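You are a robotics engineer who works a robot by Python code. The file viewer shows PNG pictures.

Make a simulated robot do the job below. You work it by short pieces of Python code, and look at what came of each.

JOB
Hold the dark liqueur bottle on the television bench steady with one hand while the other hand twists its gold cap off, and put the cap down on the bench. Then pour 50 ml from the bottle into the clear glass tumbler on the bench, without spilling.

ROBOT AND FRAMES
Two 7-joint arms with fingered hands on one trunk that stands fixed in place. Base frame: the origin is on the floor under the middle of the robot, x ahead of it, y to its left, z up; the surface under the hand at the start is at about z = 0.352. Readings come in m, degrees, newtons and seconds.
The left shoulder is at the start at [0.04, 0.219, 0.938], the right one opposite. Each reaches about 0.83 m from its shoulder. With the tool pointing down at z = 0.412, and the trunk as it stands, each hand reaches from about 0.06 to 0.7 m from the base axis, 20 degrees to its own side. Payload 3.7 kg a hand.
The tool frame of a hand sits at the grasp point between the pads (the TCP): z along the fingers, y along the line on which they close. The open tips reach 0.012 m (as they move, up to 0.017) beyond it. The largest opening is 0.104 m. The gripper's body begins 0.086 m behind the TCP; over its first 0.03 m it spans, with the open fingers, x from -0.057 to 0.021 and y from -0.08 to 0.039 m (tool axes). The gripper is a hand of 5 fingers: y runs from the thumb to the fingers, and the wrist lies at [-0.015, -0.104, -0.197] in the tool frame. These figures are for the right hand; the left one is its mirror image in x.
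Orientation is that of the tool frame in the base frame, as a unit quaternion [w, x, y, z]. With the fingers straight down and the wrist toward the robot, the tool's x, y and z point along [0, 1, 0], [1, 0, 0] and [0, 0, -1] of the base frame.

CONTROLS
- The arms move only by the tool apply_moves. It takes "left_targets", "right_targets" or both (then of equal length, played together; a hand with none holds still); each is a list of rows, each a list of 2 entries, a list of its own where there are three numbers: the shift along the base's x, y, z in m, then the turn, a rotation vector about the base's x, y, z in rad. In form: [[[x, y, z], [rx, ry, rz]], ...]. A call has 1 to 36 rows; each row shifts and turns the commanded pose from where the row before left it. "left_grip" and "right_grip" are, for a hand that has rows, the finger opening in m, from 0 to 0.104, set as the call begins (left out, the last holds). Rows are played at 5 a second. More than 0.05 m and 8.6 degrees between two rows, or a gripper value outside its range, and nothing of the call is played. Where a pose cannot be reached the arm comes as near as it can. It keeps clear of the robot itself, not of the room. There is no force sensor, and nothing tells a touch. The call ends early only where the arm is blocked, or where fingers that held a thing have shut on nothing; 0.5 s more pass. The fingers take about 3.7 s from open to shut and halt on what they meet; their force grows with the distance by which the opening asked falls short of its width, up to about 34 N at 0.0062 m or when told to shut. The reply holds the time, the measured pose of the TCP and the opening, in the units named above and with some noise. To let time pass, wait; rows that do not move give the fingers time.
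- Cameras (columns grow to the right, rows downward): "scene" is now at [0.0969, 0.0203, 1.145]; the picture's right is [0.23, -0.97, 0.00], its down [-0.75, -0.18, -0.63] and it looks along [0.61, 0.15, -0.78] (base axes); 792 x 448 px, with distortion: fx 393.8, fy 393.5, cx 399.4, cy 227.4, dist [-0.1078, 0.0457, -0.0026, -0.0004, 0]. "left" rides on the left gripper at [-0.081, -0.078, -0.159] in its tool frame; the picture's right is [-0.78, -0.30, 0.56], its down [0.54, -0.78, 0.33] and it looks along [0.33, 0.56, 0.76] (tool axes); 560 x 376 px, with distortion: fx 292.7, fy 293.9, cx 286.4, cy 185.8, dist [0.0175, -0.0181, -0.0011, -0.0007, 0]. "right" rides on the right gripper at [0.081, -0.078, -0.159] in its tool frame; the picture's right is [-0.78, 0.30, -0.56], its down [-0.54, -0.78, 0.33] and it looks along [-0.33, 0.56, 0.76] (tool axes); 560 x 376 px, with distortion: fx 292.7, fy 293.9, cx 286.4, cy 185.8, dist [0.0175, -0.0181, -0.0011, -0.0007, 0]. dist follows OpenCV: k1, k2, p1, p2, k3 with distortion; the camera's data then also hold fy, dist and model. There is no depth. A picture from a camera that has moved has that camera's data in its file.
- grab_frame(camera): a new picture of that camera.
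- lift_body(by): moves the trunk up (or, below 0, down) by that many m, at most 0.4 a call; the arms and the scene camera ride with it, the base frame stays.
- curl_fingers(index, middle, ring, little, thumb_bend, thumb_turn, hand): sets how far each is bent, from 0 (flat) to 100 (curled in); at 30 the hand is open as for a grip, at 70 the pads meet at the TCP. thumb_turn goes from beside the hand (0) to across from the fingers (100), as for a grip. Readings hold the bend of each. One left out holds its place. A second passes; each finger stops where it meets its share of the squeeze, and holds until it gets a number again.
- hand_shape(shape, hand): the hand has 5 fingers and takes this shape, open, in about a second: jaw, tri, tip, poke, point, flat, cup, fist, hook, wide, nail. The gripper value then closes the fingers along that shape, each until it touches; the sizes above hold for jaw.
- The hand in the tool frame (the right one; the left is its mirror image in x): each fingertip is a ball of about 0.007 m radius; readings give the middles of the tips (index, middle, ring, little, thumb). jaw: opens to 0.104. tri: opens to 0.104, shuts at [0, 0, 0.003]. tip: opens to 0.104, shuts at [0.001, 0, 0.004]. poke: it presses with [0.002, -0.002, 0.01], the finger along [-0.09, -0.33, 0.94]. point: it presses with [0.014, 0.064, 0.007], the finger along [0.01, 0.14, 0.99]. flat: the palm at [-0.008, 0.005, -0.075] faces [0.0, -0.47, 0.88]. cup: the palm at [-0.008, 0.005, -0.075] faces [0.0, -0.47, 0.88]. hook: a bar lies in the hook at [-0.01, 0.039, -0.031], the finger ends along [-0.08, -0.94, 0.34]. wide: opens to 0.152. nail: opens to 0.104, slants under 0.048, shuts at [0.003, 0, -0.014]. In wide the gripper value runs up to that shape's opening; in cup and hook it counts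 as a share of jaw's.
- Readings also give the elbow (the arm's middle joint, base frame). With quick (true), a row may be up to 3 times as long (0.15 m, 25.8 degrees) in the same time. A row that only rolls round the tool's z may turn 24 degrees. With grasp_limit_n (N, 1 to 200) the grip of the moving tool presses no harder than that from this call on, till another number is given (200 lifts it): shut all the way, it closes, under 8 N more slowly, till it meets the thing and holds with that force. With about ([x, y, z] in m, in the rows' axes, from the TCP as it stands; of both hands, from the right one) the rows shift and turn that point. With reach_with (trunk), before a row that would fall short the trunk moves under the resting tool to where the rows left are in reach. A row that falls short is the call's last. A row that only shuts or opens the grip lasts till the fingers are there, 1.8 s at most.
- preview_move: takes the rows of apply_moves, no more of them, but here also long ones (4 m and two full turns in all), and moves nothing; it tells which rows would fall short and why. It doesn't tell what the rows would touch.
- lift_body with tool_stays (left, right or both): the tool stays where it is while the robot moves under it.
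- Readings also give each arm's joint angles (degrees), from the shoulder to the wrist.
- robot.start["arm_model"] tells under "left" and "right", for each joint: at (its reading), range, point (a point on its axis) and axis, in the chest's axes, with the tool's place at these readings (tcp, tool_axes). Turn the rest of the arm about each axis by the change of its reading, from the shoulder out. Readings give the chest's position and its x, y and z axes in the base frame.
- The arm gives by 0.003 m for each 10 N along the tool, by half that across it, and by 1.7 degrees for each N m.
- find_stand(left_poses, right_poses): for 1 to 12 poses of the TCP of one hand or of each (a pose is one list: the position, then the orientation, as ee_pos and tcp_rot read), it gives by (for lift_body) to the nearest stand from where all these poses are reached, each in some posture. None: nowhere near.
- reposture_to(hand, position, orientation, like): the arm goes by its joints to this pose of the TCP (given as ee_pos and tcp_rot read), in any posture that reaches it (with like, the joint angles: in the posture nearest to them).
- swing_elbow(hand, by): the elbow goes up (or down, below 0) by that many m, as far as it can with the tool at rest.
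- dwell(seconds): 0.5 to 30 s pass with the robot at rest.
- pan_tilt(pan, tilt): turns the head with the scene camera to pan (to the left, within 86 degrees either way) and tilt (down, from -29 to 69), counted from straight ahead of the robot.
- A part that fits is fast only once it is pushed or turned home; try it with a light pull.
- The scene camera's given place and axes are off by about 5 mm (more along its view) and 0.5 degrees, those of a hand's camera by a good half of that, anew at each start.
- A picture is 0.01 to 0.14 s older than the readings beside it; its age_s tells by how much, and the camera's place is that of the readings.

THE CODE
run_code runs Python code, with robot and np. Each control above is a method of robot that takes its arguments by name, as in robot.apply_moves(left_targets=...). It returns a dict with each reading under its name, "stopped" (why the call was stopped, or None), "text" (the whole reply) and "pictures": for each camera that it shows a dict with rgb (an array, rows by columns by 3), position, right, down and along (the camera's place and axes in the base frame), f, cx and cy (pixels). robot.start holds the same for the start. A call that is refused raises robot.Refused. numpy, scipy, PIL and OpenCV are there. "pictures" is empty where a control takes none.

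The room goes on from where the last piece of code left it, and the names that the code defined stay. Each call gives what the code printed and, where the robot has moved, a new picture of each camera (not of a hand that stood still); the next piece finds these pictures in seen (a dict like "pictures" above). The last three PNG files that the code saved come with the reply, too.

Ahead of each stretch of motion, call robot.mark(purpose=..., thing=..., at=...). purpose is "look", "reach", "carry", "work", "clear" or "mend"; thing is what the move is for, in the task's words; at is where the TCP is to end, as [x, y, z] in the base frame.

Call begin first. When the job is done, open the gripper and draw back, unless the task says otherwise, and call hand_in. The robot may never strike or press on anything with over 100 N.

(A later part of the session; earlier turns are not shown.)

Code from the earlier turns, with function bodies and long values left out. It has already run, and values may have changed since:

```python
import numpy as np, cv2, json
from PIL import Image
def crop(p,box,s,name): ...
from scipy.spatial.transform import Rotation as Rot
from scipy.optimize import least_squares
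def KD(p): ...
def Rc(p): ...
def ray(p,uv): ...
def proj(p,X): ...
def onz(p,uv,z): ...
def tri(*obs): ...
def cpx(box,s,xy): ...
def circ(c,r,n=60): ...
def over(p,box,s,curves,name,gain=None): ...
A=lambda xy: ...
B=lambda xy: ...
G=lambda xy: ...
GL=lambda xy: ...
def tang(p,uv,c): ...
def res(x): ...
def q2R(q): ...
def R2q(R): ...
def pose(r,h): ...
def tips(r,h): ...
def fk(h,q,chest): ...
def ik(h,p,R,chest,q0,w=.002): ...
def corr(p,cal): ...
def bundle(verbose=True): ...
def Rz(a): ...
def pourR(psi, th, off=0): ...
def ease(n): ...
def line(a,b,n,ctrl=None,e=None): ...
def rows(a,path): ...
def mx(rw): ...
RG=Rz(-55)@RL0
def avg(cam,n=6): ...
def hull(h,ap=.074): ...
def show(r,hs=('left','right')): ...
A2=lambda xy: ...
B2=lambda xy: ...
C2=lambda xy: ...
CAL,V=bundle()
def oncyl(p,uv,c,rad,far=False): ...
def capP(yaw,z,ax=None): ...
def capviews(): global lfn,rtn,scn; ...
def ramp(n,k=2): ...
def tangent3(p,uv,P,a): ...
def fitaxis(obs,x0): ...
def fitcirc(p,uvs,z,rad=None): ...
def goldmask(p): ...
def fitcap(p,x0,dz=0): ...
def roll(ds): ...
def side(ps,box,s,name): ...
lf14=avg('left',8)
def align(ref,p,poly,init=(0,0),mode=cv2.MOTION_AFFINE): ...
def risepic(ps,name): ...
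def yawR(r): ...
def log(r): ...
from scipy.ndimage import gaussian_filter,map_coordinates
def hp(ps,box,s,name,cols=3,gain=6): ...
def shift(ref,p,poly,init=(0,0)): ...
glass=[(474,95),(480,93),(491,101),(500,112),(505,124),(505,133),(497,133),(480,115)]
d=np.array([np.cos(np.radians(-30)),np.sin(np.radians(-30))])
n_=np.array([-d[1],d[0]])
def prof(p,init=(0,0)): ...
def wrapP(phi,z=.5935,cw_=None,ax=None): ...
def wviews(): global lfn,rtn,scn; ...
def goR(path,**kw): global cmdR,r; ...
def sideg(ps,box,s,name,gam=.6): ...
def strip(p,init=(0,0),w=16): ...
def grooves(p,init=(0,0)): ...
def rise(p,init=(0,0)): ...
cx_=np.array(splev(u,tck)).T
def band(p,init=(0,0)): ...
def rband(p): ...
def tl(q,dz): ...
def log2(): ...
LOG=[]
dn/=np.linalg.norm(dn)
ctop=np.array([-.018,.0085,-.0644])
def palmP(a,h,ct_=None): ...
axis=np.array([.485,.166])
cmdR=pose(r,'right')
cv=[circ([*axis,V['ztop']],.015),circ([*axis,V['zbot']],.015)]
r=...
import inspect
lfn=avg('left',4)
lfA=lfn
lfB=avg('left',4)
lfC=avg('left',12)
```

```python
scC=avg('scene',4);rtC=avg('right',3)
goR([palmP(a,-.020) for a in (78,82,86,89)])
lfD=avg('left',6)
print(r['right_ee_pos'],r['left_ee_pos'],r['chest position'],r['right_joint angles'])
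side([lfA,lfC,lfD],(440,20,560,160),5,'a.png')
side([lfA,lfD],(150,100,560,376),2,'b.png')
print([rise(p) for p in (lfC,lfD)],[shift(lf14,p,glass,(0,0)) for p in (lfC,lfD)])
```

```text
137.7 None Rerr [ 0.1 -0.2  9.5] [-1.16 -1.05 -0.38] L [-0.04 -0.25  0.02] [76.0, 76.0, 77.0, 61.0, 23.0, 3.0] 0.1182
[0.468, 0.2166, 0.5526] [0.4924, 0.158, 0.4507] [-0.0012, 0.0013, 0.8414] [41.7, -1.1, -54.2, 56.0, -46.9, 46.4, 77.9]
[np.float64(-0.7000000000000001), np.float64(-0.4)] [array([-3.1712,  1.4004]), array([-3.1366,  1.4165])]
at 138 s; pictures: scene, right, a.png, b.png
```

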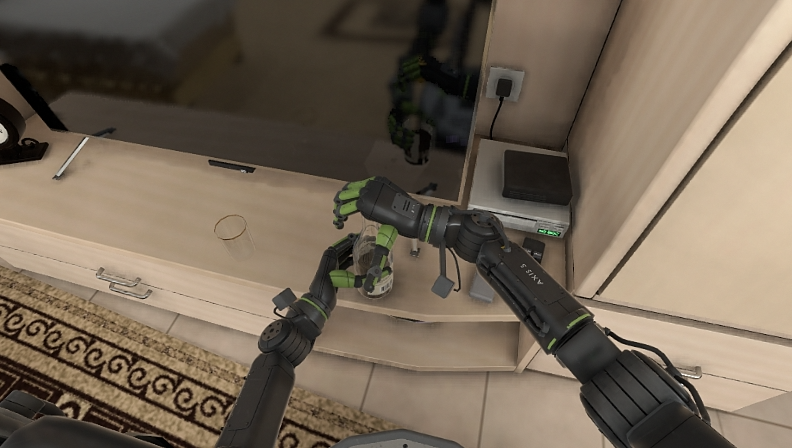

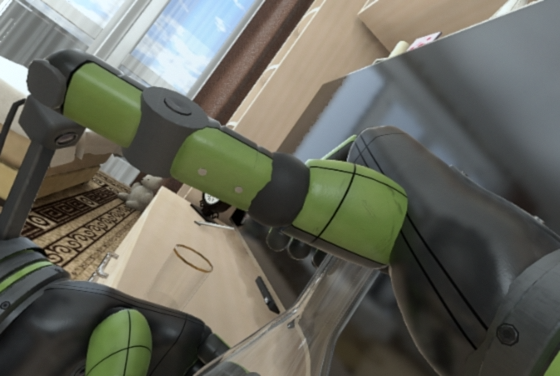

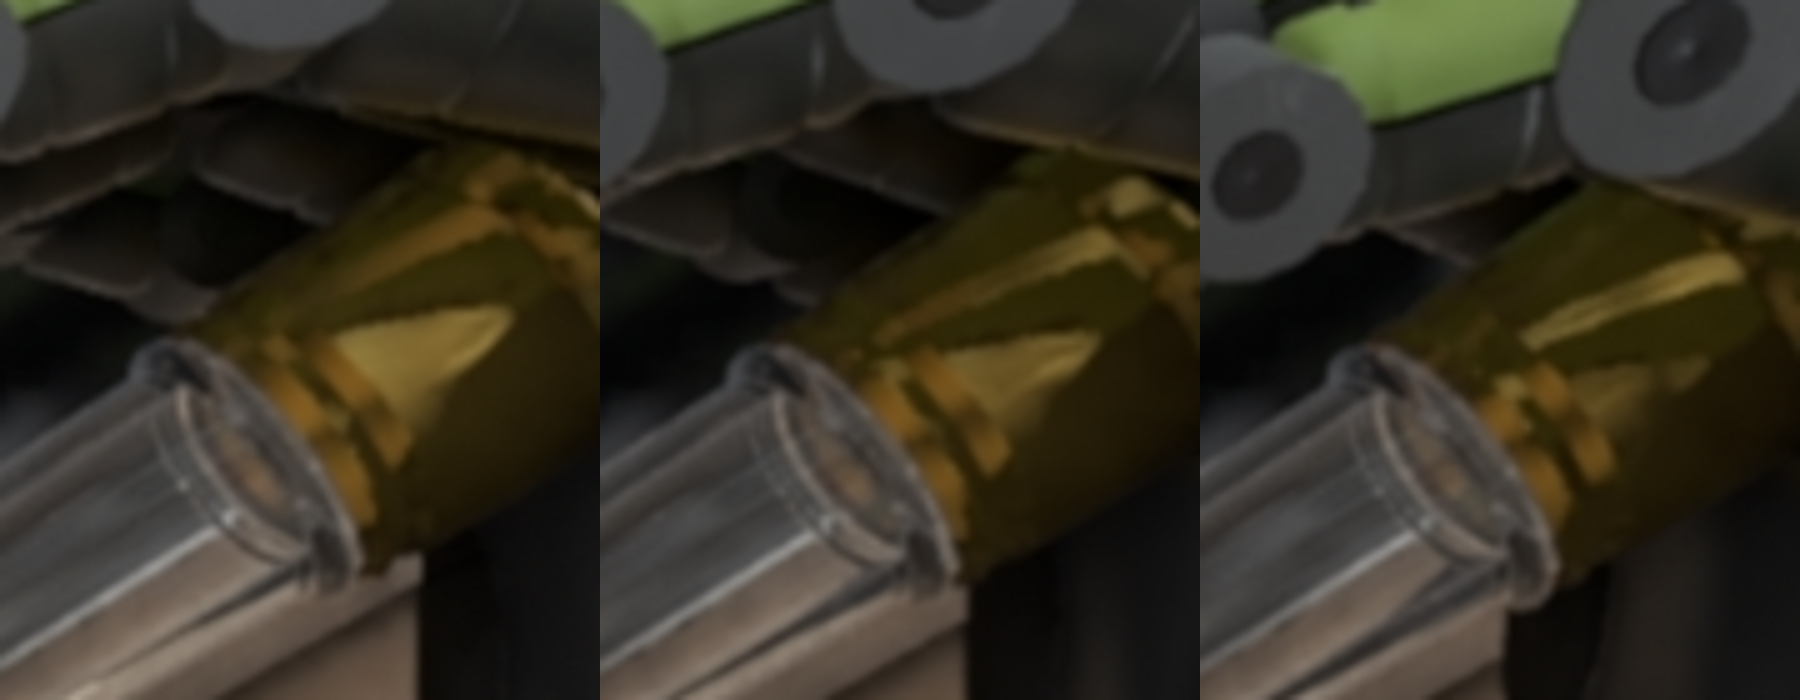

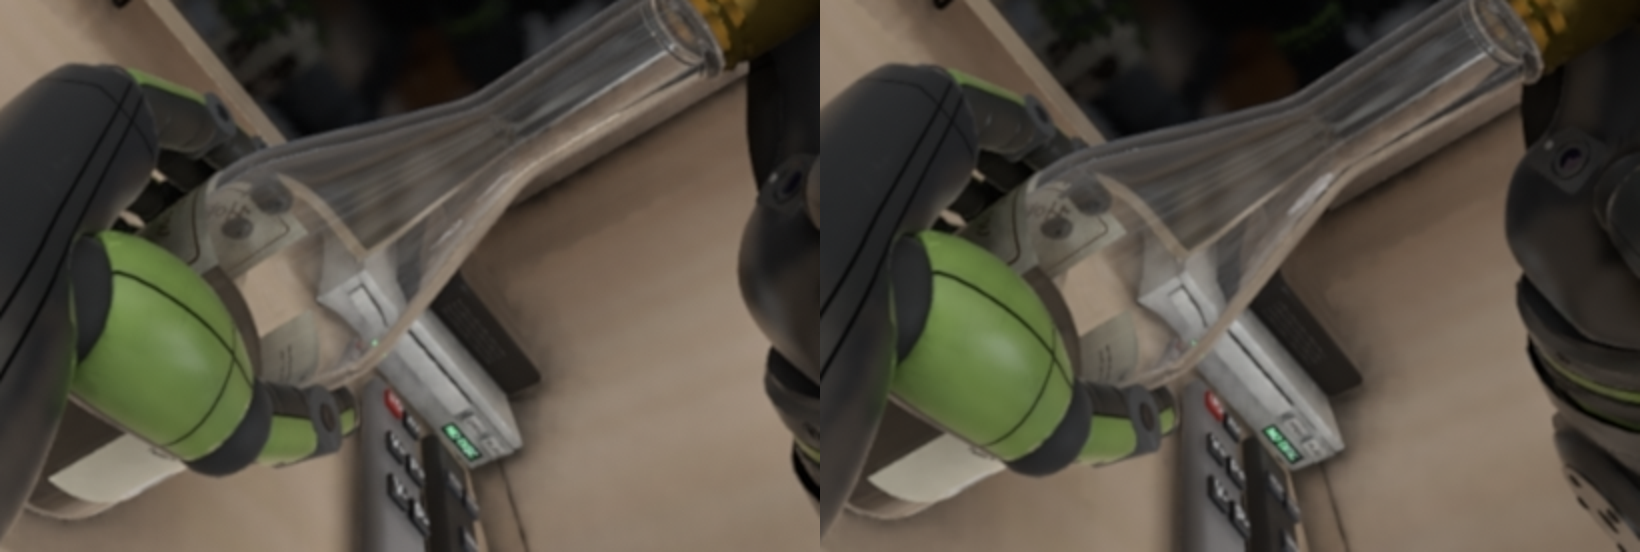

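```python
lfD=avg('left',12)
def unroll(p,ref=lfA):
    s=shift(ref,p,glass,(0,0));o=np.array([497,110.])+s+[-2.5,.5]
    t=np.arange(-20,45,.125);k=np.arange(-34,34,.125)
    xy=o+k[None,:,None]*n_+t[::-1,None,None]*d
    return np.stack([map_coordinates(p['rgbf'][...,j],[xy[...,1],xy[...,0]],order=3,mode='nearest') for j in range(3)],-1)
U=[unroll(p) for p in (lfA,lfB,lfC,lfD)]
ims=[np.clip(255*(u/170).clip(0)**.7,0,255).astype(np.uint8) for u in U]
for im in ims: im[::40,::8]=(0,255,255)
Image.fromarray(np.vstack([np.hstack(ims[:2]),np.hstack(ims[2:])])).save('a.png')
```

```text
at 138 s; pictures: a.png
```

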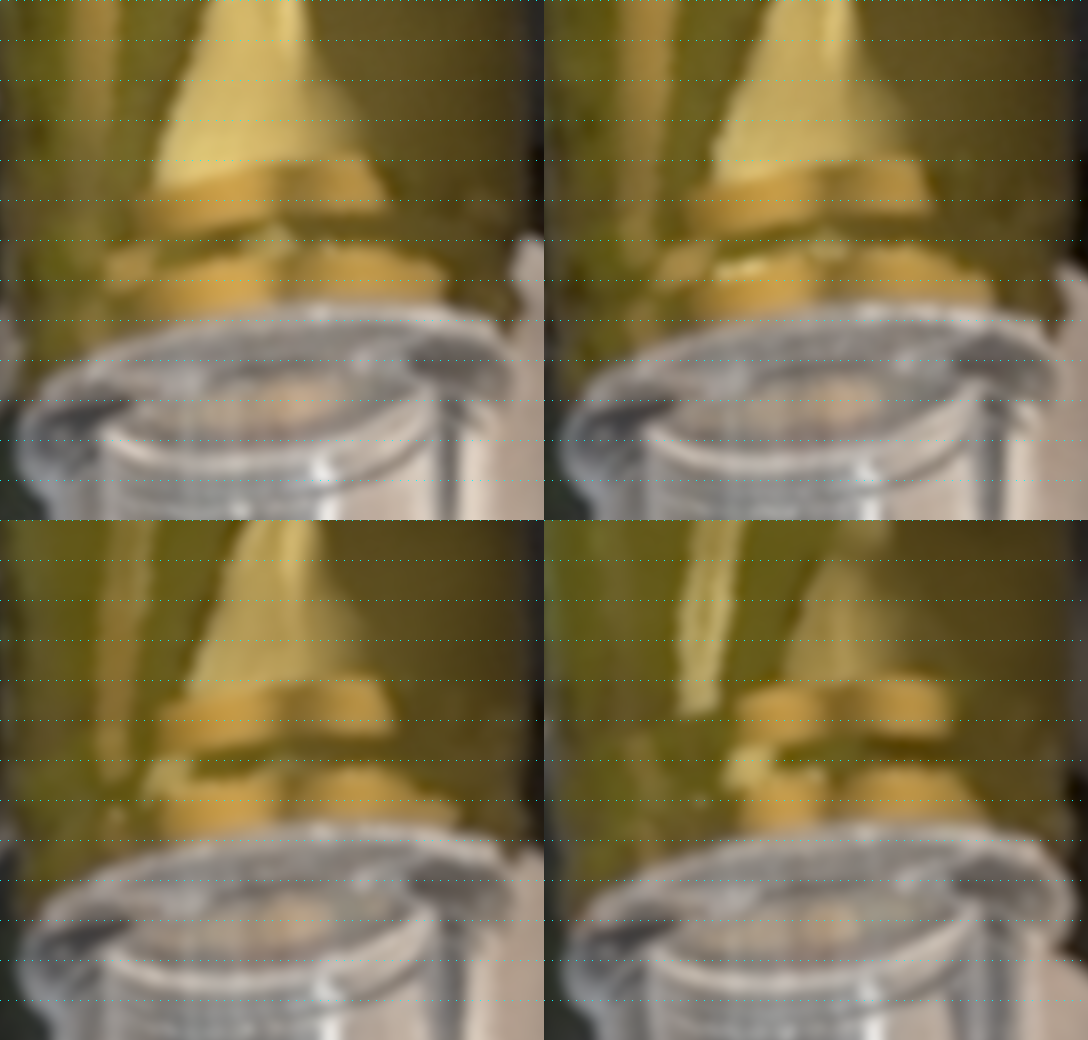

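```python
names=[k for k,v in globals().items() if isinstance(v,dict) and 'rgb' in v]
print(names,len(LOG),[l[0]['t'] for l in LOG])
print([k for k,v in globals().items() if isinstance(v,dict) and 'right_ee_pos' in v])
for l in LOG:
    rr=l[0];p,R=pose(rr,'right');print(rr['t'],p,np.degrees(np.arctan2(R[1,2],R[0,2])).round(1),rr['right_shape'],rr['right_finger_gap'],rr['right_bend'],np.degrees(Rot.from_matrix(pose(rr,'left')[1]@RG.T).as_rotvec()).round(2))
```

```text
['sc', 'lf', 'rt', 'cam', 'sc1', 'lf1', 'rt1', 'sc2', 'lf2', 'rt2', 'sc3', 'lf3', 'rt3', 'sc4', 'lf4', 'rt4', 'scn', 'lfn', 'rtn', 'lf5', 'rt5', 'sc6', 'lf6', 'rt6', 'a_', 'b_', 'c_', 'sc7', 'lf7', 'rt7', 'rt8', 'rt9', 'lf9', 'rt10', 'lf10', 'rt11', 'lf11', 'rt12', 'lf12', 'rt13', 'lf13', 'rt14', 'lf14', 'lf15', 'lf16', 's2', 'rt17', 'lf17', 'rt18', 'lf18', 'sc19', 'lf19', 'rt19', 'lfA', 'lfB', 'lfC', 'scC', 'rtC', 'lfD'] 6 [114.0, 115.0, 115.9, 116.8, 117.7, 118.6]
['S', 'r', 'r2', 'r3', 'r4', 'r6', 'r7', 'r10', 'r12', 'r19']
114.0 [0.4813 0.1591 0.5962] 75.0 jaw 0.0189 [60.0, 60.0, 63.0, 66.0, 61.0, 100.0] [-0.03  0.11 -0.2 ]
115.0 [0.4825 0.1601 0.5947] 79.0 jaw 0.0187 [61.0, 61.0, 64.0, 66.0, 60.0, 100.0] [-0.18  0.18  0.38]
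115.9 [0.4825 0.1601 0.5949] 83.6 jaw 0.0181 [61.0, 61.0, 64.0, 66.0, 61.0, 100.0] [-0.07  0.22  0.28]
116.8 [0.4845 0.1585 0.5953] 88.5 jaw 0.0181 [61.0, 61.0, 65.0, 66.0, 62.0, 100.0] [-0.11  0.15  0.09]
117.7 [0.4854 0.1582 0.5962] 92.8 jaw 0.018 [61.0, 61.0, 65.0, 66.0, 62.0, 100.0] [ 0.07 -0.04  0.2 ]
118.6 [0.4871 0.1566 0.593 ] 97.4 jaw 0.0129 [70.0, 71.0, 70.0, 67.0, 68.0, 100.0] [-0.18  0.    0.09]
at 138 s; pictures: none, as the robot has not moved
```

```python
def sheet(items,s,name,cols,gam=.75):
    ims=[]
    for lab,p,box in items:
        a=p['rgbf'][box[1]:box[3],box[0]:box[2]]
        a=cv2.resize(a.astype(np.float32),None,fx=s,fy=s,interpolation=cv2.INTER_LANCZOS4)
        a=np.ascontiguousarray(np.clip(255*(a.clip(0)/230)**gam,0,255).astype(np.uint8));cv2.putText(a,lab,(4,16),0,.55,(255,255,255),1);ims.append(a)
    while len(ims)%cols: ims.append(ims[0]*0)
    Image.fromarray(np.vstack([np.hstack(ims[i:i+cols]) for i in range(0,len(ims),cols)])).save(name)
it=[]
for k in ['rt3','rt4','rt5','rt6','rt7','rt8','rt9','rt10','rt11','rt12','rt13','rt14','rt17','rt18','rt19']:
    p=globals()[k];u=np.array(proj(corr(p,CAL),np.array([[*axis,.592]]))).reshape(-1)[:2].round().astype(int)
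    u=np.clip(u,[55,55],[505,321]);it.append((k,p,(u[0]-55,u[1]-55,u[0]+55,u[1]+55)))
sheet(it,4,'a.png',4)
sheet([(k,globals()[k],(450,30,560,140)) for k in ['lf4','lf5','lf6','lf7','lf9','lf10','lf11','lf12','lf13','lf14','lf15','lf16','lf17','lf18','lf19']],4,'b.png',4)
```

```text
at 138 s; pictures: a.png, b.png
```

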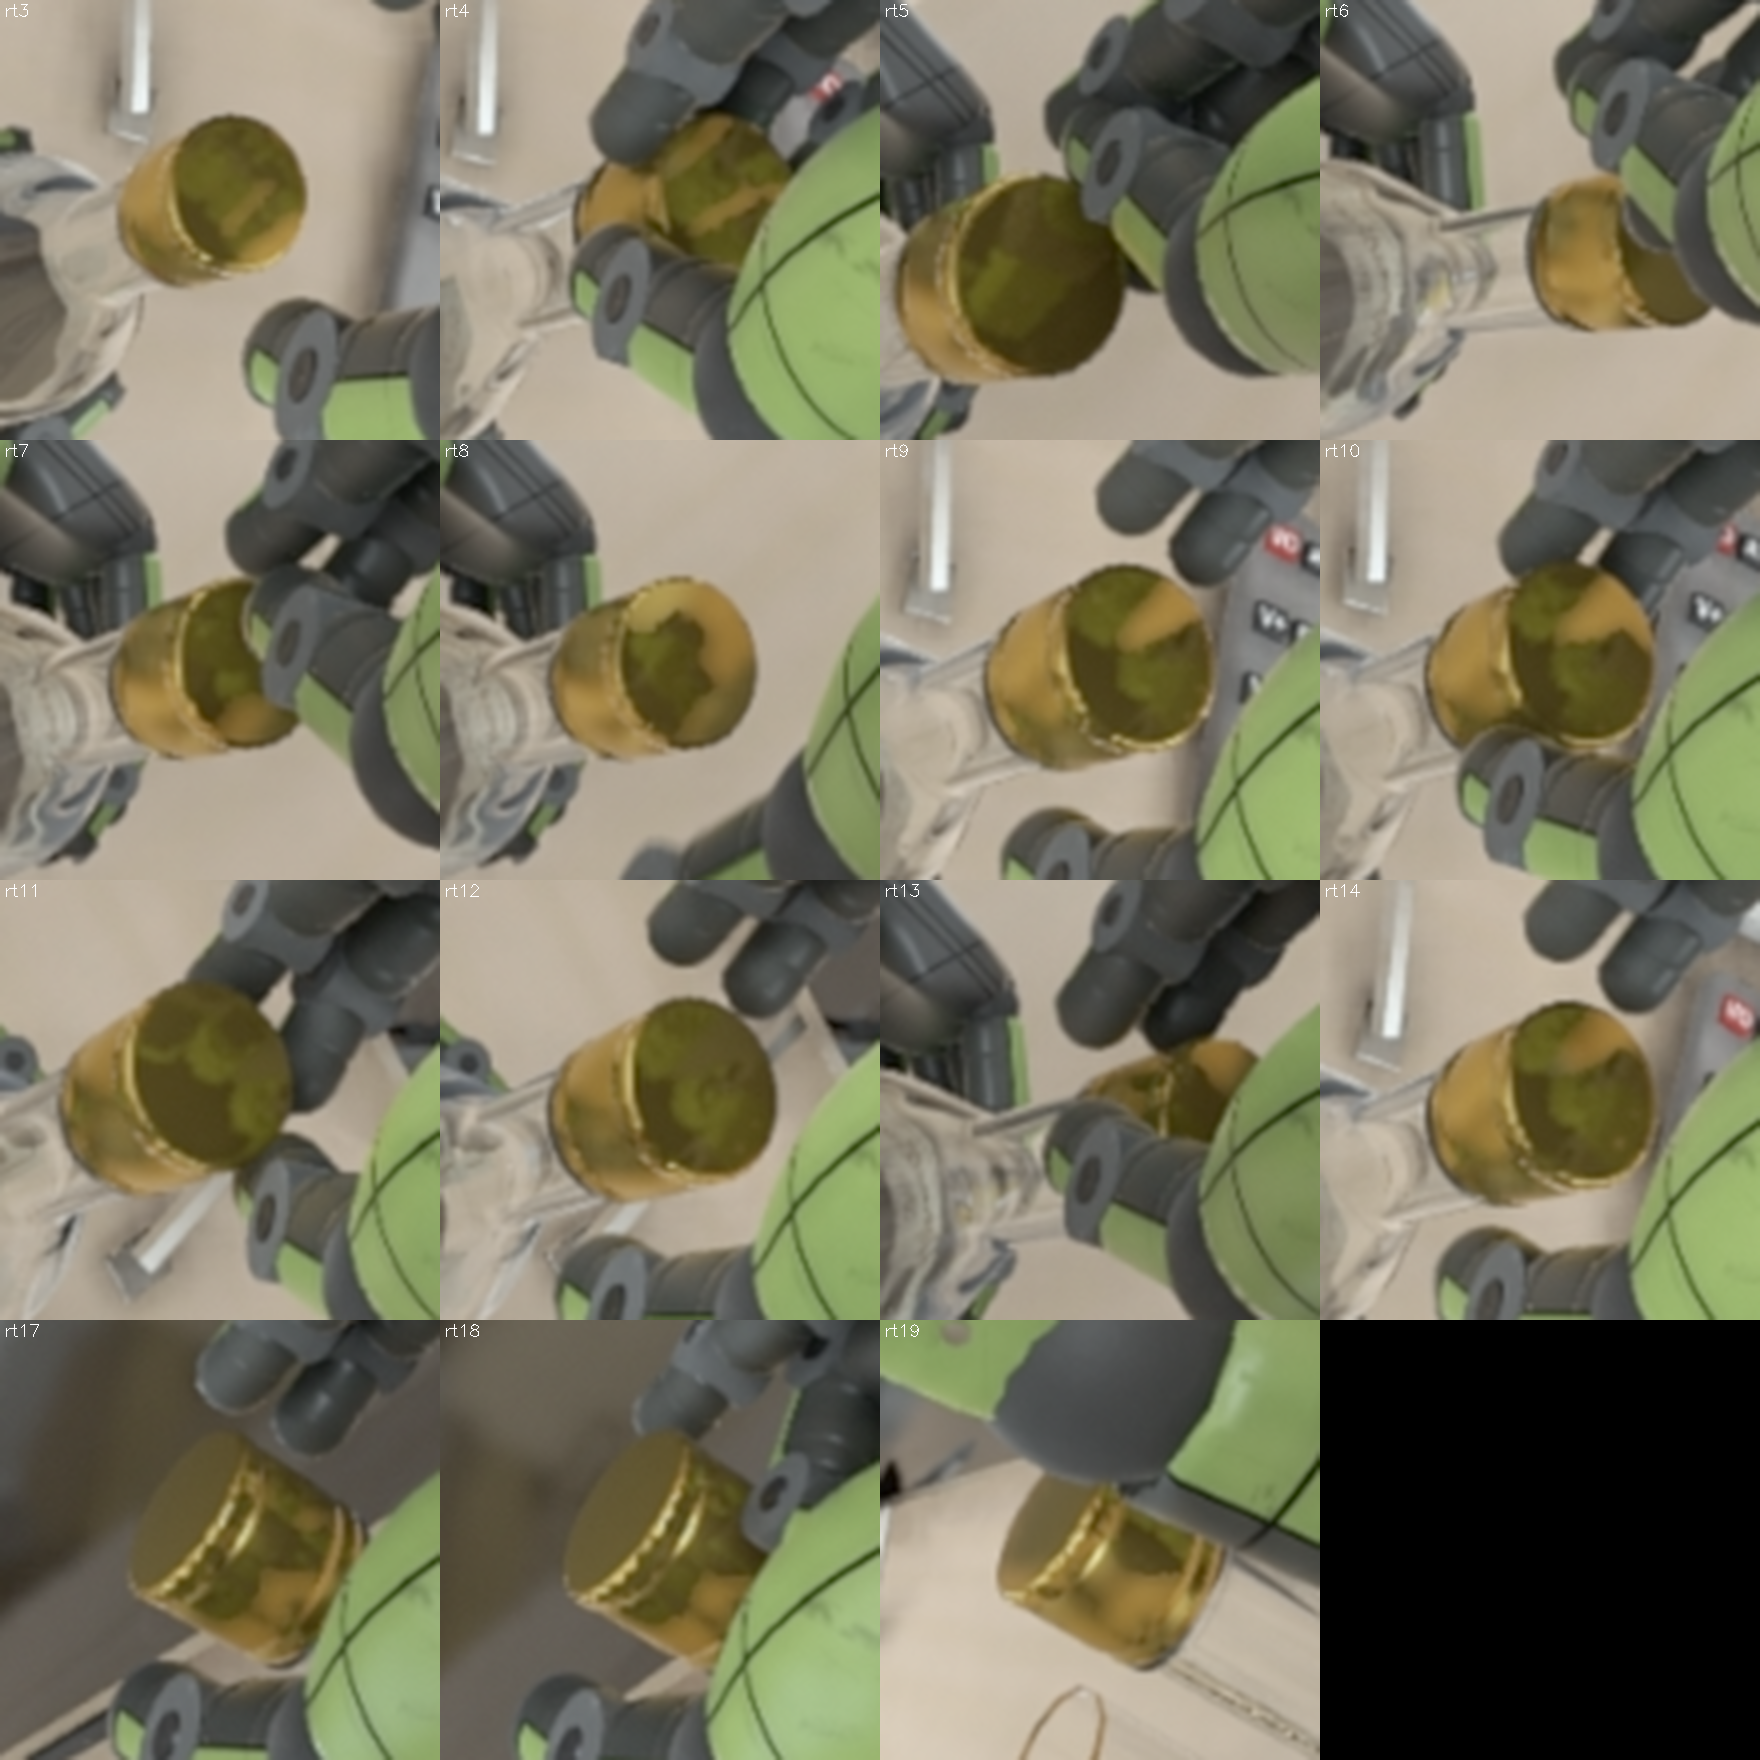

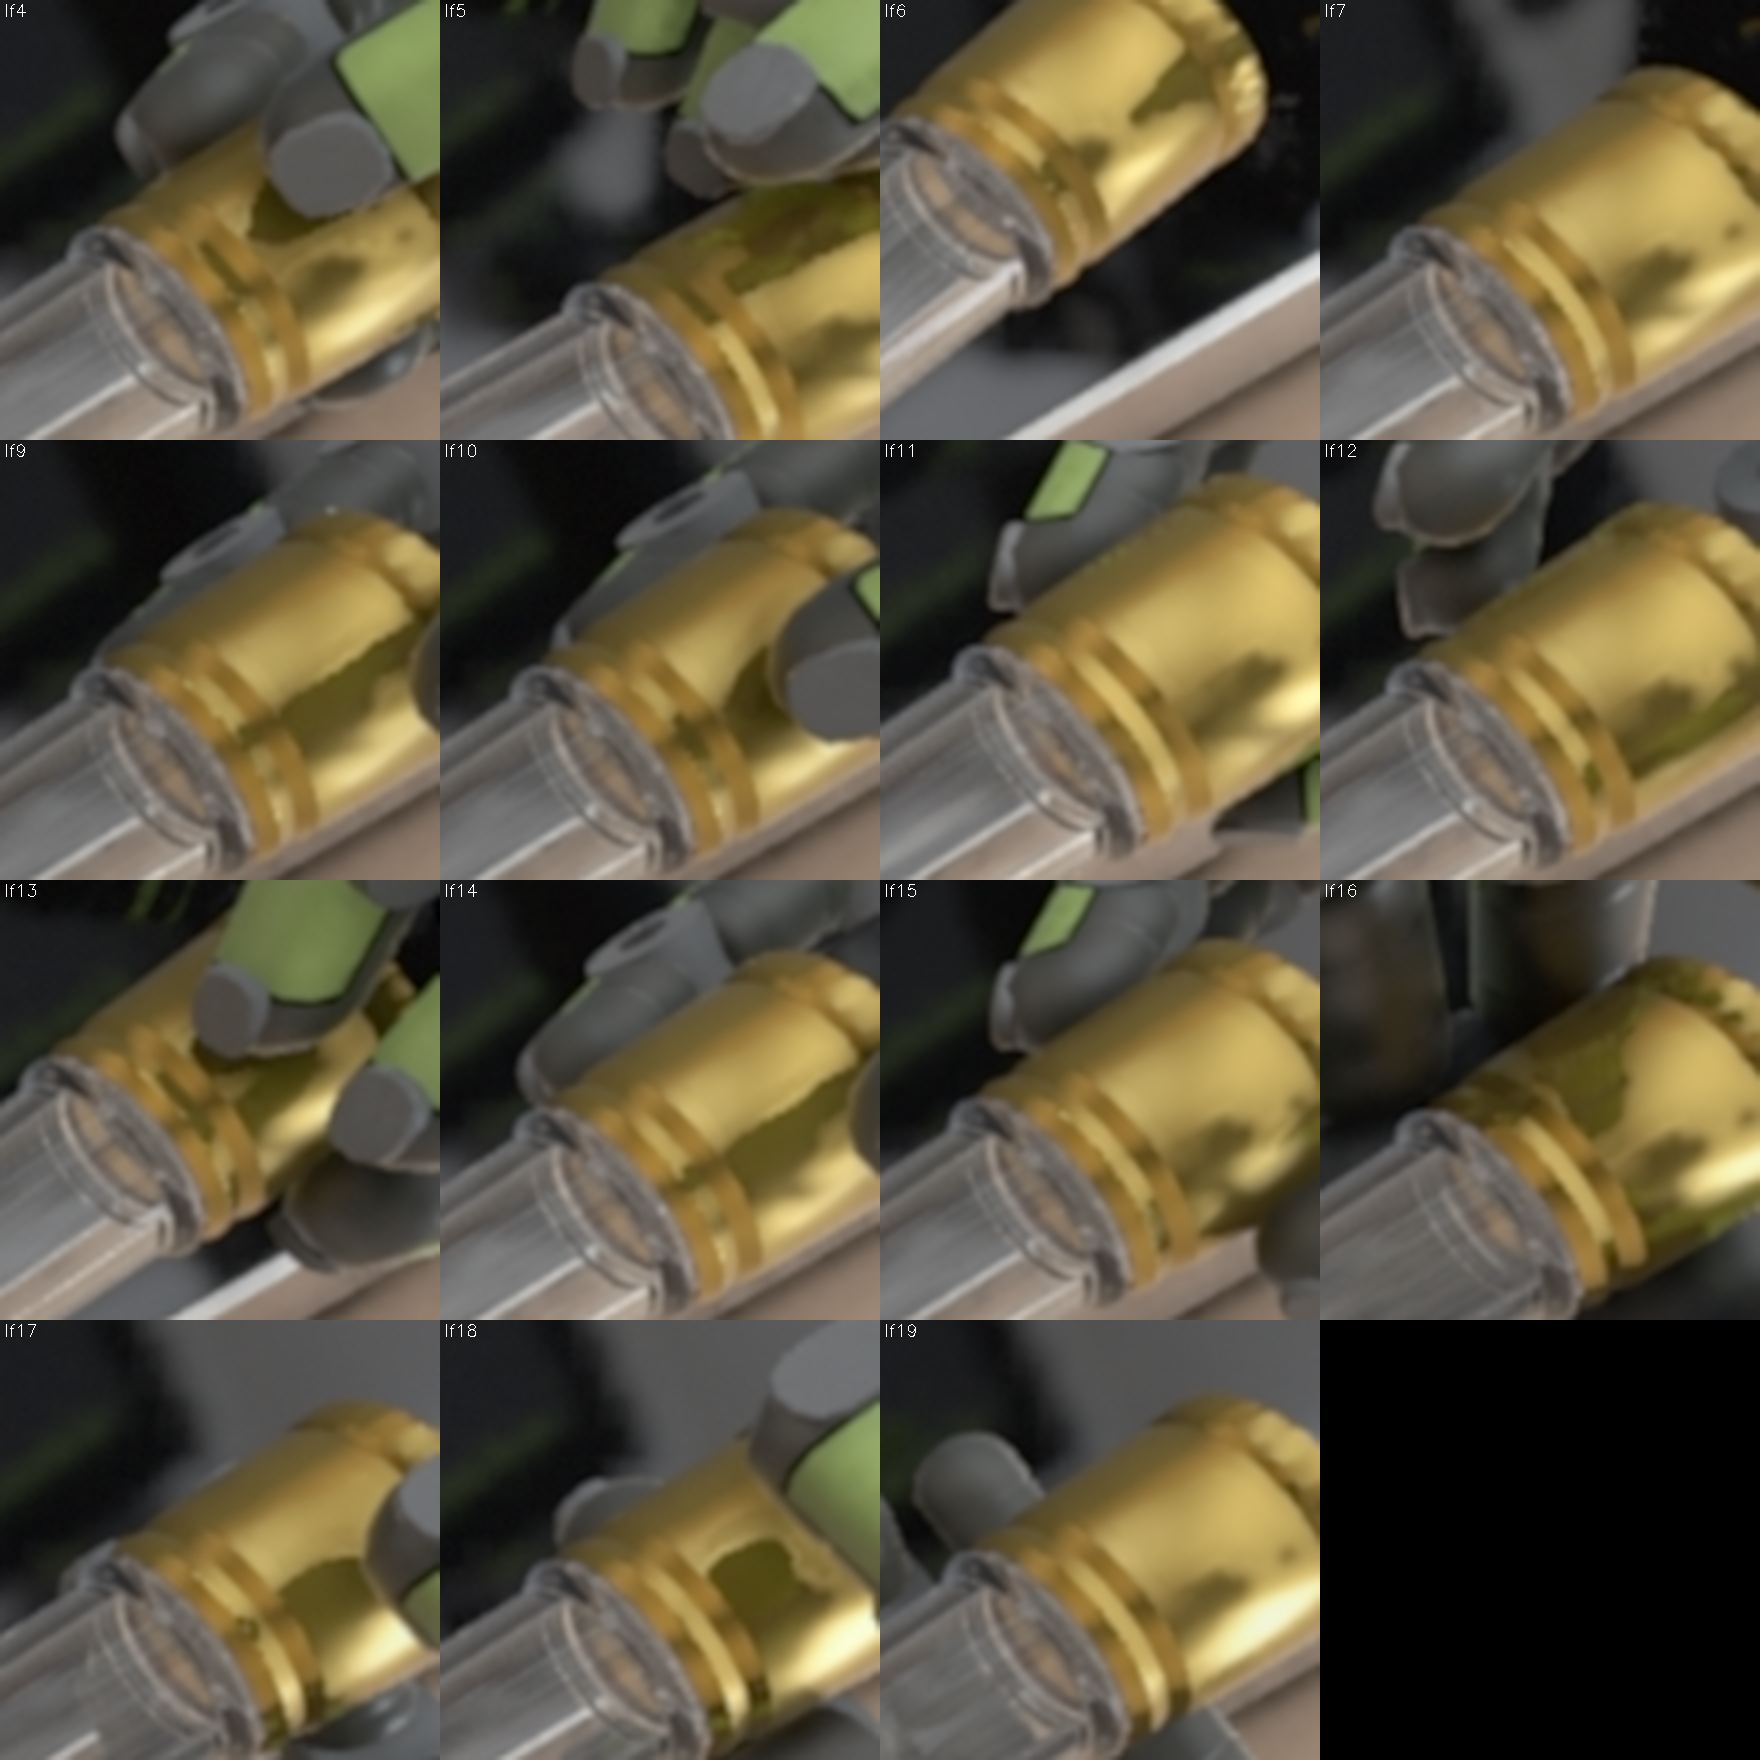

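```python
g=robot.grab_frame(camera='left');print(g.keys());print(g['text'][:600])
am=robot.start['arm_model']['right'];print(am)
```

```text
dict_keys(['stopped', 'text', 'taken', 'pictures'])
taken
{'at': [81.75, 12.66, -64.4, 81.95, 44.77, -93.71, 57.39], 'range': [[-66.0, 170.0], [-23.0, 147.0], [-147.0, 147.0], [2.0, 144.0], [-164.0, 164.0], [-115.0, 115.0], [-172.0, 172.0]], 'point': [[0.0395, -0.1522, -0.0043], [0.0395, -0.2207, -0.0045], [0.1314, -0.2415, -0.0178], [0.351, -0.2725, -0.0408], [0.4059, -0.2006, -0.0094], [0.4836, -0.0334, 0.0657], [0.5167, -0.0333, 0.0218]], 'axis': [[0.0, -1.0, -0.0016], [-0.143, 0.0016, -0.9897], [0.9657, -0.2189, -0.1399], [0.0353, -0.423, 0.9054], [0.3901, 0.84, 0.3772], [0.6731, -0.5397, 0.5057], [0.6018, 0.0022, -0.7986]], 'slides': [False, False, False, False, False, False, False], 'tcp': [0.588, -0.0179, -0.1315], 'tool_axes': [[-0.0006, 1.0, 0.0023], [1.0, 0.0006, 0.0], [0.0, 0.0023, -1.0]]}
at 138 s; pictures: none, as the robot has not moved
```

```python
data=[(65,.012,[32.2,1.7,-53.7,76.6,-61.6,13.7,89.4],[0.0002,0.0016,0.8413],[0.4901,0.22,0.5735]),
(65,-.009,[29.3,-0.5,-49.9,73.3,-60.6,17.7,83.7],[0.0,0.0015,0.8413],[0.4902,0.2192,0.5558]),
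(65,-.017,[29.6,-0.4,-50.3,73.1,-60.8,17.5,83.8],[-0.0011,0.0012,0.8417],[0.4906,0.2182,0.5532]),
(69,-.020,[30.9,-0.3,-49.9,71.1,-59.7,22.4,83.4],[-0.0013,0.0011,0.8416],[0.4867,0.2192,0.5535]),
(75,-.020,[33.4,-0.6,-49.6,67.4,-57.7,30.1,82.7],[-0.0013,0.0012,0.8416],[0.4812,0.2197,0.5529]),
(89,-.020,[41.7,-1.1,-54.2,56.0,-46.9,46.4,77.9],[-0.0012,0.0013,0.8414],[0.468,0.2166,0.5526])]
for a,h,q,ch,ee in data:
    p,R,pts=fk('right',q,np.array(ch));c=palmP(a,h)
    print(a,h,'fk-ee',((p-ee)*1000).round(1),'fk rot-cmd',np.degrees(Rot.from_matrix(R@c[1].T).as_rotvec()).round(2))
print(r['chest axes'],robot.start['chest axes'])
for i in range(3):
    g=robot.grab_frame(camera='right')['pictures']['right'];print(g['position'],g['along'],g['right'])
```

```text
65 0.012 fk-ee [-0.3 -0.6 -3.1] fk rot-cmd [ 0.09 -0.02  0.03]
65 -0.009 fk-ee [ 0.  -0.6 -4.3] fk rot-cmd [0.02 0.05 0.05]
65 -0.017 fk-ee [-1.   0.4 -3. ] fk rot-cmd [-0.5  -0.16  0.07]
69 -0.02 fk-ee [-0.4 -1.  -4.9] fk rot-cmd [-0.81 -0.37 -0.22]
75 -0.02 fk-ee [-0.6 -0.2 -3.7] fk rot-cmd [-0.97 -0.67 -0.17]
89 -0.02 fk-ee [-1.1  0.8 -3.6] fk rot-cmd [-1.01 -1.03 -0.3 ]
[[1.0, 0.0, 0.0014], [0.0, 1.0, -0.0003], [-0.0014, 0.0003, 1.0]] [[1.0, 0.0, -0.0005], [0.0, 1.0, -0.0016], [0.0005, 0.0016, 1.0]]
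[0.3825 0.0419 0.5702] [0.3545 0.9329 0.0641] [ 0.7578 -0.3268  0.5648]
[0.3825 0.0419 0.5702] [0.3545 0.9329 0.0641] [ 0.7578 -0.3268  0.5648]
[0.3825 0.0419 0.5702] [0.3545 0.9329 0.0641] [ 0.7578 -0.3268  0.5648]
at 138 s; pictures: none, as the robot has not moved
```

```python
errs=[[0.2,-.2,1.7,-.2,.04,-.02],[.6,-1.2,7.1,-.63,-.23,-.1],[.4,-.4,10.4,-.8,-.51,-.25],[.5,.3,9.8,-1.11,-.74,-.12],[.1,-.2,9.5,-1.16,-1.05,-.38]]
def jac(h,q,ch):
    p,R,_=fk(h,q,ch);J=np.zeros((6,7))
    for i in range(7):
        q2=np.array(q,float);q2[i]+=.01;p2,R2,_=fk(h,q2,ch);J[:3,i]=(p2-p)/np.radians(.01);J[3:,i]=Rot.from_matrix(R2@R.T).as_rotvec()/np.radians(.01)
    return J,R
JJ=[jac('right',dd[2],np.array(dd[3])) for dd in data[1:]]
cc_=ctop-0.008*dn
def model(par,mode):
    res=[];W=[]
    for (J,R),e in zip(JJ,errs):
        C=np.zeros((6,6));C[:3,:3]=R@np.diag([1.5e-4,1.5e-4,3e-4])@R.T;C[3:,3:]=np.eye(3)*.03
        if mode=='ser': C=C+J@np.diag([par[0]]*4+[par[1]]*3)@J.T
        if mode=='joint': C=J@np.diag([par[0]]*4+[par[1]]*3)@J.T
        if mode=='ctr':
            o=R@np.array([0,par[0],par[1]]);S_=np.cross(np.eye(3),o);A=np.eye(6);A[:3,3:]=S_;C=A@C@A.T
        if mode=='rot': C[3:,3:]=R@np.diag([par[0],par[0],par[1]])@R.T
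        rc=R@cc_;B=np.zeros((6,4));B[:3,:3]=np.eye(3);B[3:,:3]=np.array([np.cross(rc,v) for v in np.eye(3)]).T;B[5,3]=1
        sc_=np.r_[[1000/.6]*3,[57.3/.1]*3];A_=np.vstack([(C@B)*sc_[:,None],np.eye(4)[:2]/6]);b__=np.r_[np.array(e)/np.r_[[.6]*3,[.1]*3],0,0]
        w=np.linalg.lstsq(A_,b__,rcond=None)[0];res+=list(A_@w-b__);W.append(w)
    return np.array(res),np.array(W)
for mode,x0 in (('ser',[2e-4,3e-3]),('joint',[1e-3,1e-2]),('ctr',[0,-.05]),('rot',[.01,.03])):
    s_=least_squares(lambda x:model(x,mode)[0],x0,x_scale=np.abs(x0)+1e-3,bounds=(-1 if mode=='ctr' else 0,1));print(mode,s_.x,2*s_.cost);print(model(s_.x,mode)[1].round(2))
```

```text
ser [0.0007 0.    ] 5.7287689740392365
[[ 0.92 -0.29  3.08 -0.06]
 [ 0.14 -3.52 13.04 -0.09]
 [-1.26 -4.11 18.19 -0.12]
 [-1.29 -1.33 18.22 -0.06]
 [-1.2  -1.22 18.86 -0.22]]
joint [1. 0.] 572.9682373213027
[[ 0.01 -0.   -0.    0.  ]
 [ 0.03 -0.03  0.01  0.02]
 [ 0.05 -0.03  0.01  0.03]
 [ 0.1  -0.02 -0.01  0.05]
 [ 0.12 -0.01 -0.01  0.06]]
ctr [-0.0739 -0.023 ] 20.50469404913363
[[ 2.3   1.06 10.59 -0.03]
 [ 6.84  3.68 41.83 -0.14]
 [ 8.23  6.11 58.78 -0.25]
 [ 6.51  9.2  58.41 -0.22]
 [ 3.62 11.94 59.3  -0.39]]
rot [0.005 1.   ] 49.6268925572158
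[[ 2.33  1.23  9.87 -0.28]
 [ 4.58  2.73 36.67 -1.04]
 [ 2.26  7.87 51.71 -1.62]
 [ 2.33 12.78 53.89 -1.75]
 [-5.38 14.04 57.31 -1.99]]
at 138 s; pictures: none, as the robot has not moved
```

```python
def rec(a,h):
    p,R=pose(r,'right');e=np.r_[(p-cmdR[0])*1000,np.degrees(Rot.from_matrix(R@cmdR[1].T).as_rotvec())]
    errs.append(list(e));JJ.append(jac('right',r['right_joint angles'],np.array(r['chest position'])));data.append((a,h,r['right_joint angles'],r['chest position'],r['right_ee_pos']))
    print('   ',r['chest position'],r['chest axes'][2],r['right_joint angles'],np.array(r['right_fingertips'])[:3].tolist())
goR([palmP(89.5,-.023),palmP(90.5,-.026),palmP(92,-.026)]);rec(92,-.026)
lfE=avg('left',6)
goR([palmP(94.5,-.026)]);rec(94.5,-.026)
lfF=avg('left',6)
for mode,x0 in (('ser',[2e-4,3e-3]),('ctr',[0,-.05]),('rot',[.01,.03])):
    s_=least_squares(lambda x:model(x,mode)[0],x0,x_scale=np.abs(x0)+1e-3,bounds=(-1 if mode=='ctr' else 0,1));print(mode,s_.x,2*s_.cost);print(model(s_.x,mode)[1].round(2))
print([shift(lf14,p,glass,(0,0)) for p in (lfD,lfE,lfF)])
side([lfD,lfE,lfF],(440,20,560,160),5,'a.png')
```

```text
138.9 None Rerr [ 0.4  1.7 14. ] [-1.53 -1.59 -0.38] L [-0.01 -0.36  0.28] [76.0, 76.0, 77.0, 61.0, 23.0, 3.0] 0.1182
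    [-0.0022, 0.001, 0.8405] [-0.0024, -0.0001, 1.0] [45.5, -0.7, -59.7, 52.7, -39.9, 48.5, 74.9] [[0.0048, -0.0064, -0.0051], [-0.0098, -0.0033, -0.0069], [-0.0252, -0.0054, -0.0114]]
139.7 None Rerr [ 0.   0.8 14.1] [-1.6  -1.58 -0.62] L [-0.01 -0.36  0.28] [76.0, 76.0, 75.0, 63.0, 23.0, 3.0] 0.1182
    [-0.0021, 0.0011, 0.8406] [-0.0023, 0.0, 1.0] [46.6, -1.6, -59.8, 50.0, -39.4, 52.0, 74.6] [[0.0048, -0.0064, -0.0051], [-0.0098, -0.0033, -0.0069], [-0.0257, -0.0038, -0.0082]]
ser [0.0006 0.0005] 9.431666525669081
[[ 0.87 -0.28  3.1  -0.05]
 [ 0.01 -3.51 13.13 -0.08]
 [-1.41 -4.09 18.34 -0.11]
 [-1.43 -1.24 18.34 -0.07]
 [-1.43 -1.   18.96 -0.22]
 [-2.36 -0.01 27.09 -0.26]
 [-1.64 -0.19 27.58 -0.41]]
ctr [-0.0801 -0.0201] 48.54141072693937
[[ 2.19  1.06 10.61 -0.03]
 [ 6.57  3.72 41.92 -0.14]
 [ 7.91  6.15 58.97 -0.24]
 [ 6.24  9.07 58.57 -0.22]
 [ 3.4  11.68 59.46 -0.38]
 [ 3.53 18.16 85.49 -0.47]
 [ 3.41 18.69 87.24 -0.6 ]]
rot [0.0057 1.    ] 108.71850014993716
[[ 2.32  0.99  9.49 -0.26]
 [ 4.35  1.69 34.99 -0.96]
 [ 2.14  6.08 48.97 -1.5 ]
 [ 2.53 11.08 51.34 -1.63]
 [-4.59 12.58 54.99 -1.87]
 [-5.41 22.87 78.36 -2.63]
 [-8.99 21.35 81.27 -2.79]]
[array([-3.1347,  1.4135]), array([-3.6006,  0.8377]), array([-3.5943,  0.9261])]
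at 140 s; pictures: scene, right, a.png
```

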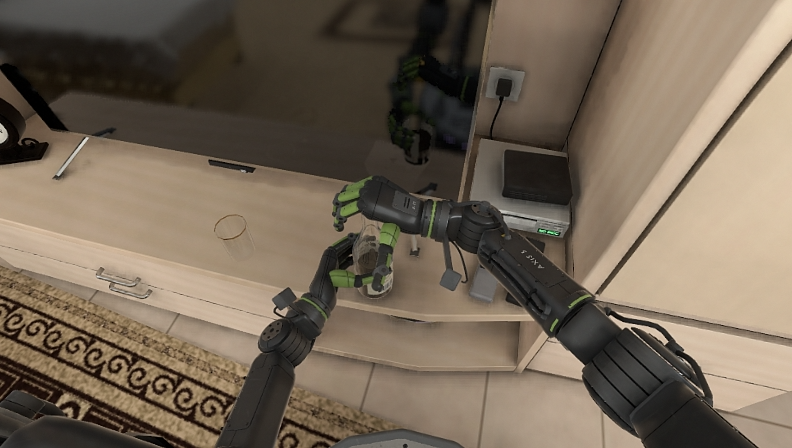

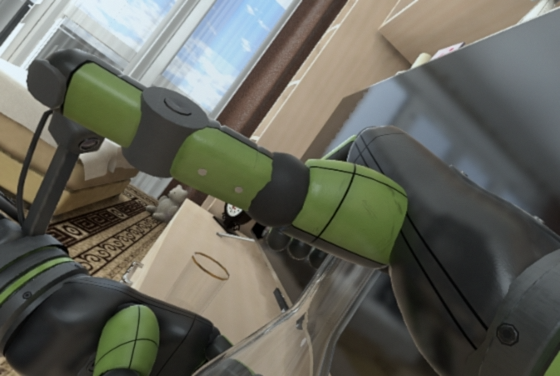

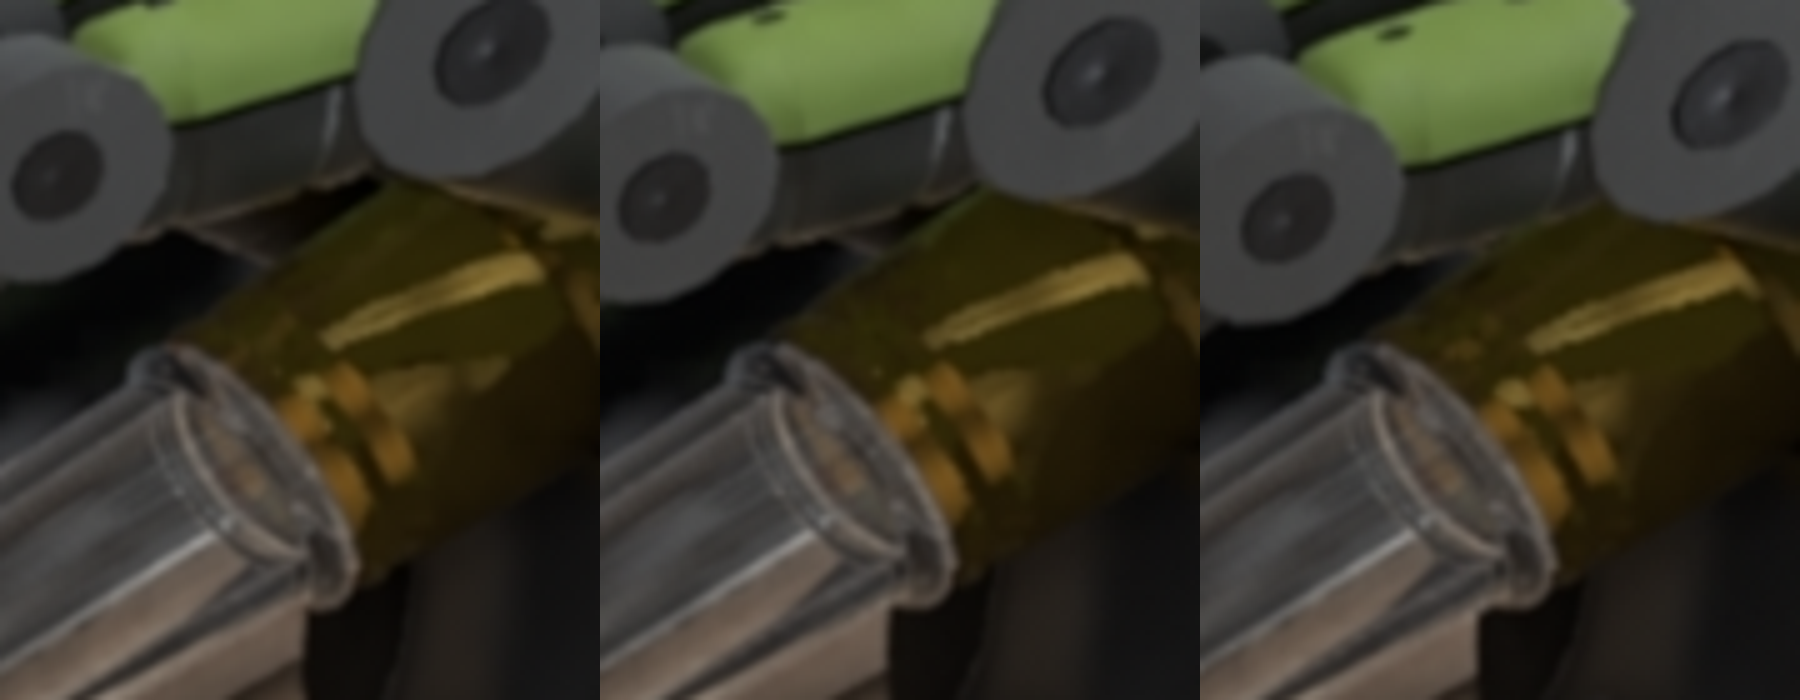

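```python
scn=corr(avg('scene',3),CAL);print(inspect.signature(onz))
for px in [(567,297),(585,296),(566,312)]:
    try: print(onz(scn,px,.354))
    except Exception as e: print(onz(scn,*px,.354))
print(r['right_elbow'],fk('right',r['right_joint angles'],np.array(r['chest position']))[2])
pv=robot.preview_move(right_targets=rows(cmdR,[palmP(a,-.045) for a in (98,102,106,110,114,118,122)]));print(pv['text'])
```

```text
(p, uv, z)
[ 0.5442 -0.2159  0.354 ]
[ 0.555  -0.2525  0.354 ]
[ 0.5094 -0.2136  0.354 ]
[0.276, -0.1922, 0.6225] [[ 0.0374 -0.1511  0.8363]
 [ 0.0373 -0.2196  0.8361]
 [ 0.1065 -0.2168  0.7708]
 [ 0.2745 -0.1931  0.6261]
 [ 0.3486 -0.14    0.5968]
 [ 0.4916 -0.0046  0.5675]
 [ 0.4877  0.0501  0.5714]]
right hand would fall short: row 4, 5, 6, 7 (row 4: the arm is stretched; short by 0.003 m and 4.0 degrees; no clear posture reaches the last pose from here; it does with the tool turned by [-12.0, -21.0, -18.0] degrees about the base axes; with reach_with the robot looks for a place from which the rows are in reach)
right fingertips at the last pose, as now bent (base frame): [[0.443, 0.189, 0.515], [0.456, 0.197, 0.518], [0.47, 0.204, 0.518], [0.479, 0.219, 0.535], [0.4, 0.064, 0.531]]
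at 140 s; pictures: scene
```

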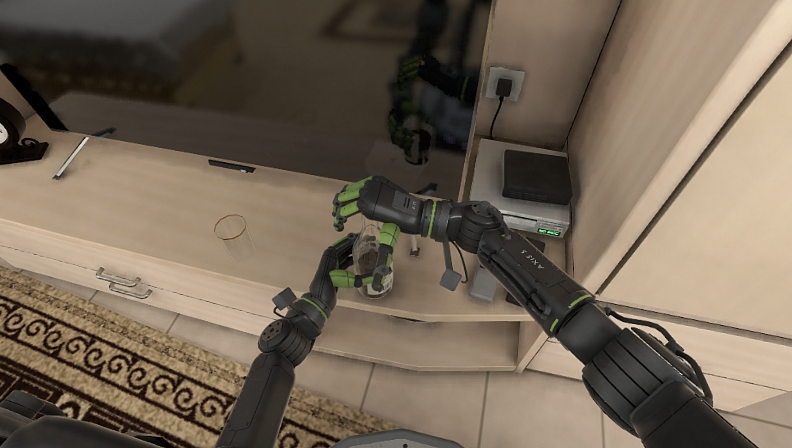

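```python
def pP(a,h):
    p,R=palmP(a,h);k=max(0,-.026-h);f_=np.array([np.sin(np.radians(a)),-np.cos(np.radians(a)),0])
    return p+f_*k*.07,R
def est():
    s_=least_squares(lambda x:model(x,'ser')[0],[6e-4,5e-4],x_scale=[1e-3,1e-3],bounds=(0,1));w=model(s_.x,'ser')[1][-1];print('    fit',s_.x,round(2*s_.cost,1),'W',w.round(2));return w
goR([pP(95,-.030),pP(96,-.034),pP(97,-.036)]);rec(97,-.036);est()
lfG=avg('left',6)
print([shift(lf14,p,glass,(0,0)) for p in (lfF,lfG)])
side([lfF,lfG],(380,0,560,180),5,'a.png')
```

```text
140.9 None Rerr [ 0.8  1.4 23.9] [-2.08 -2.37 -0.89] L [ 0.1  -0.33  0.38] [76.0, 76.0, 76.0, 63.0, 23.0, 3.0] 0.1182
    [-0.0031, -0.0012, 0.8401] [-0.0042, -0.0007, 1.0] [50.6, -1.9, -66.5, 45.7, -31.3, 54.3, 70.8] [[0.0048, -0.0064, -0.0051], [-0.0098, -0.0033, -0.0069], [-0.0246, -0.0048, -0.0101]]
    fit [0.0006 0.0014] 19.6 W [-1.99 -2.16 45.72 -0.59]
[array([-3.5943,  0.9261]), array([-4.3423,  0.5109])]
at 141 s; pictures: scene, right, a.png
```

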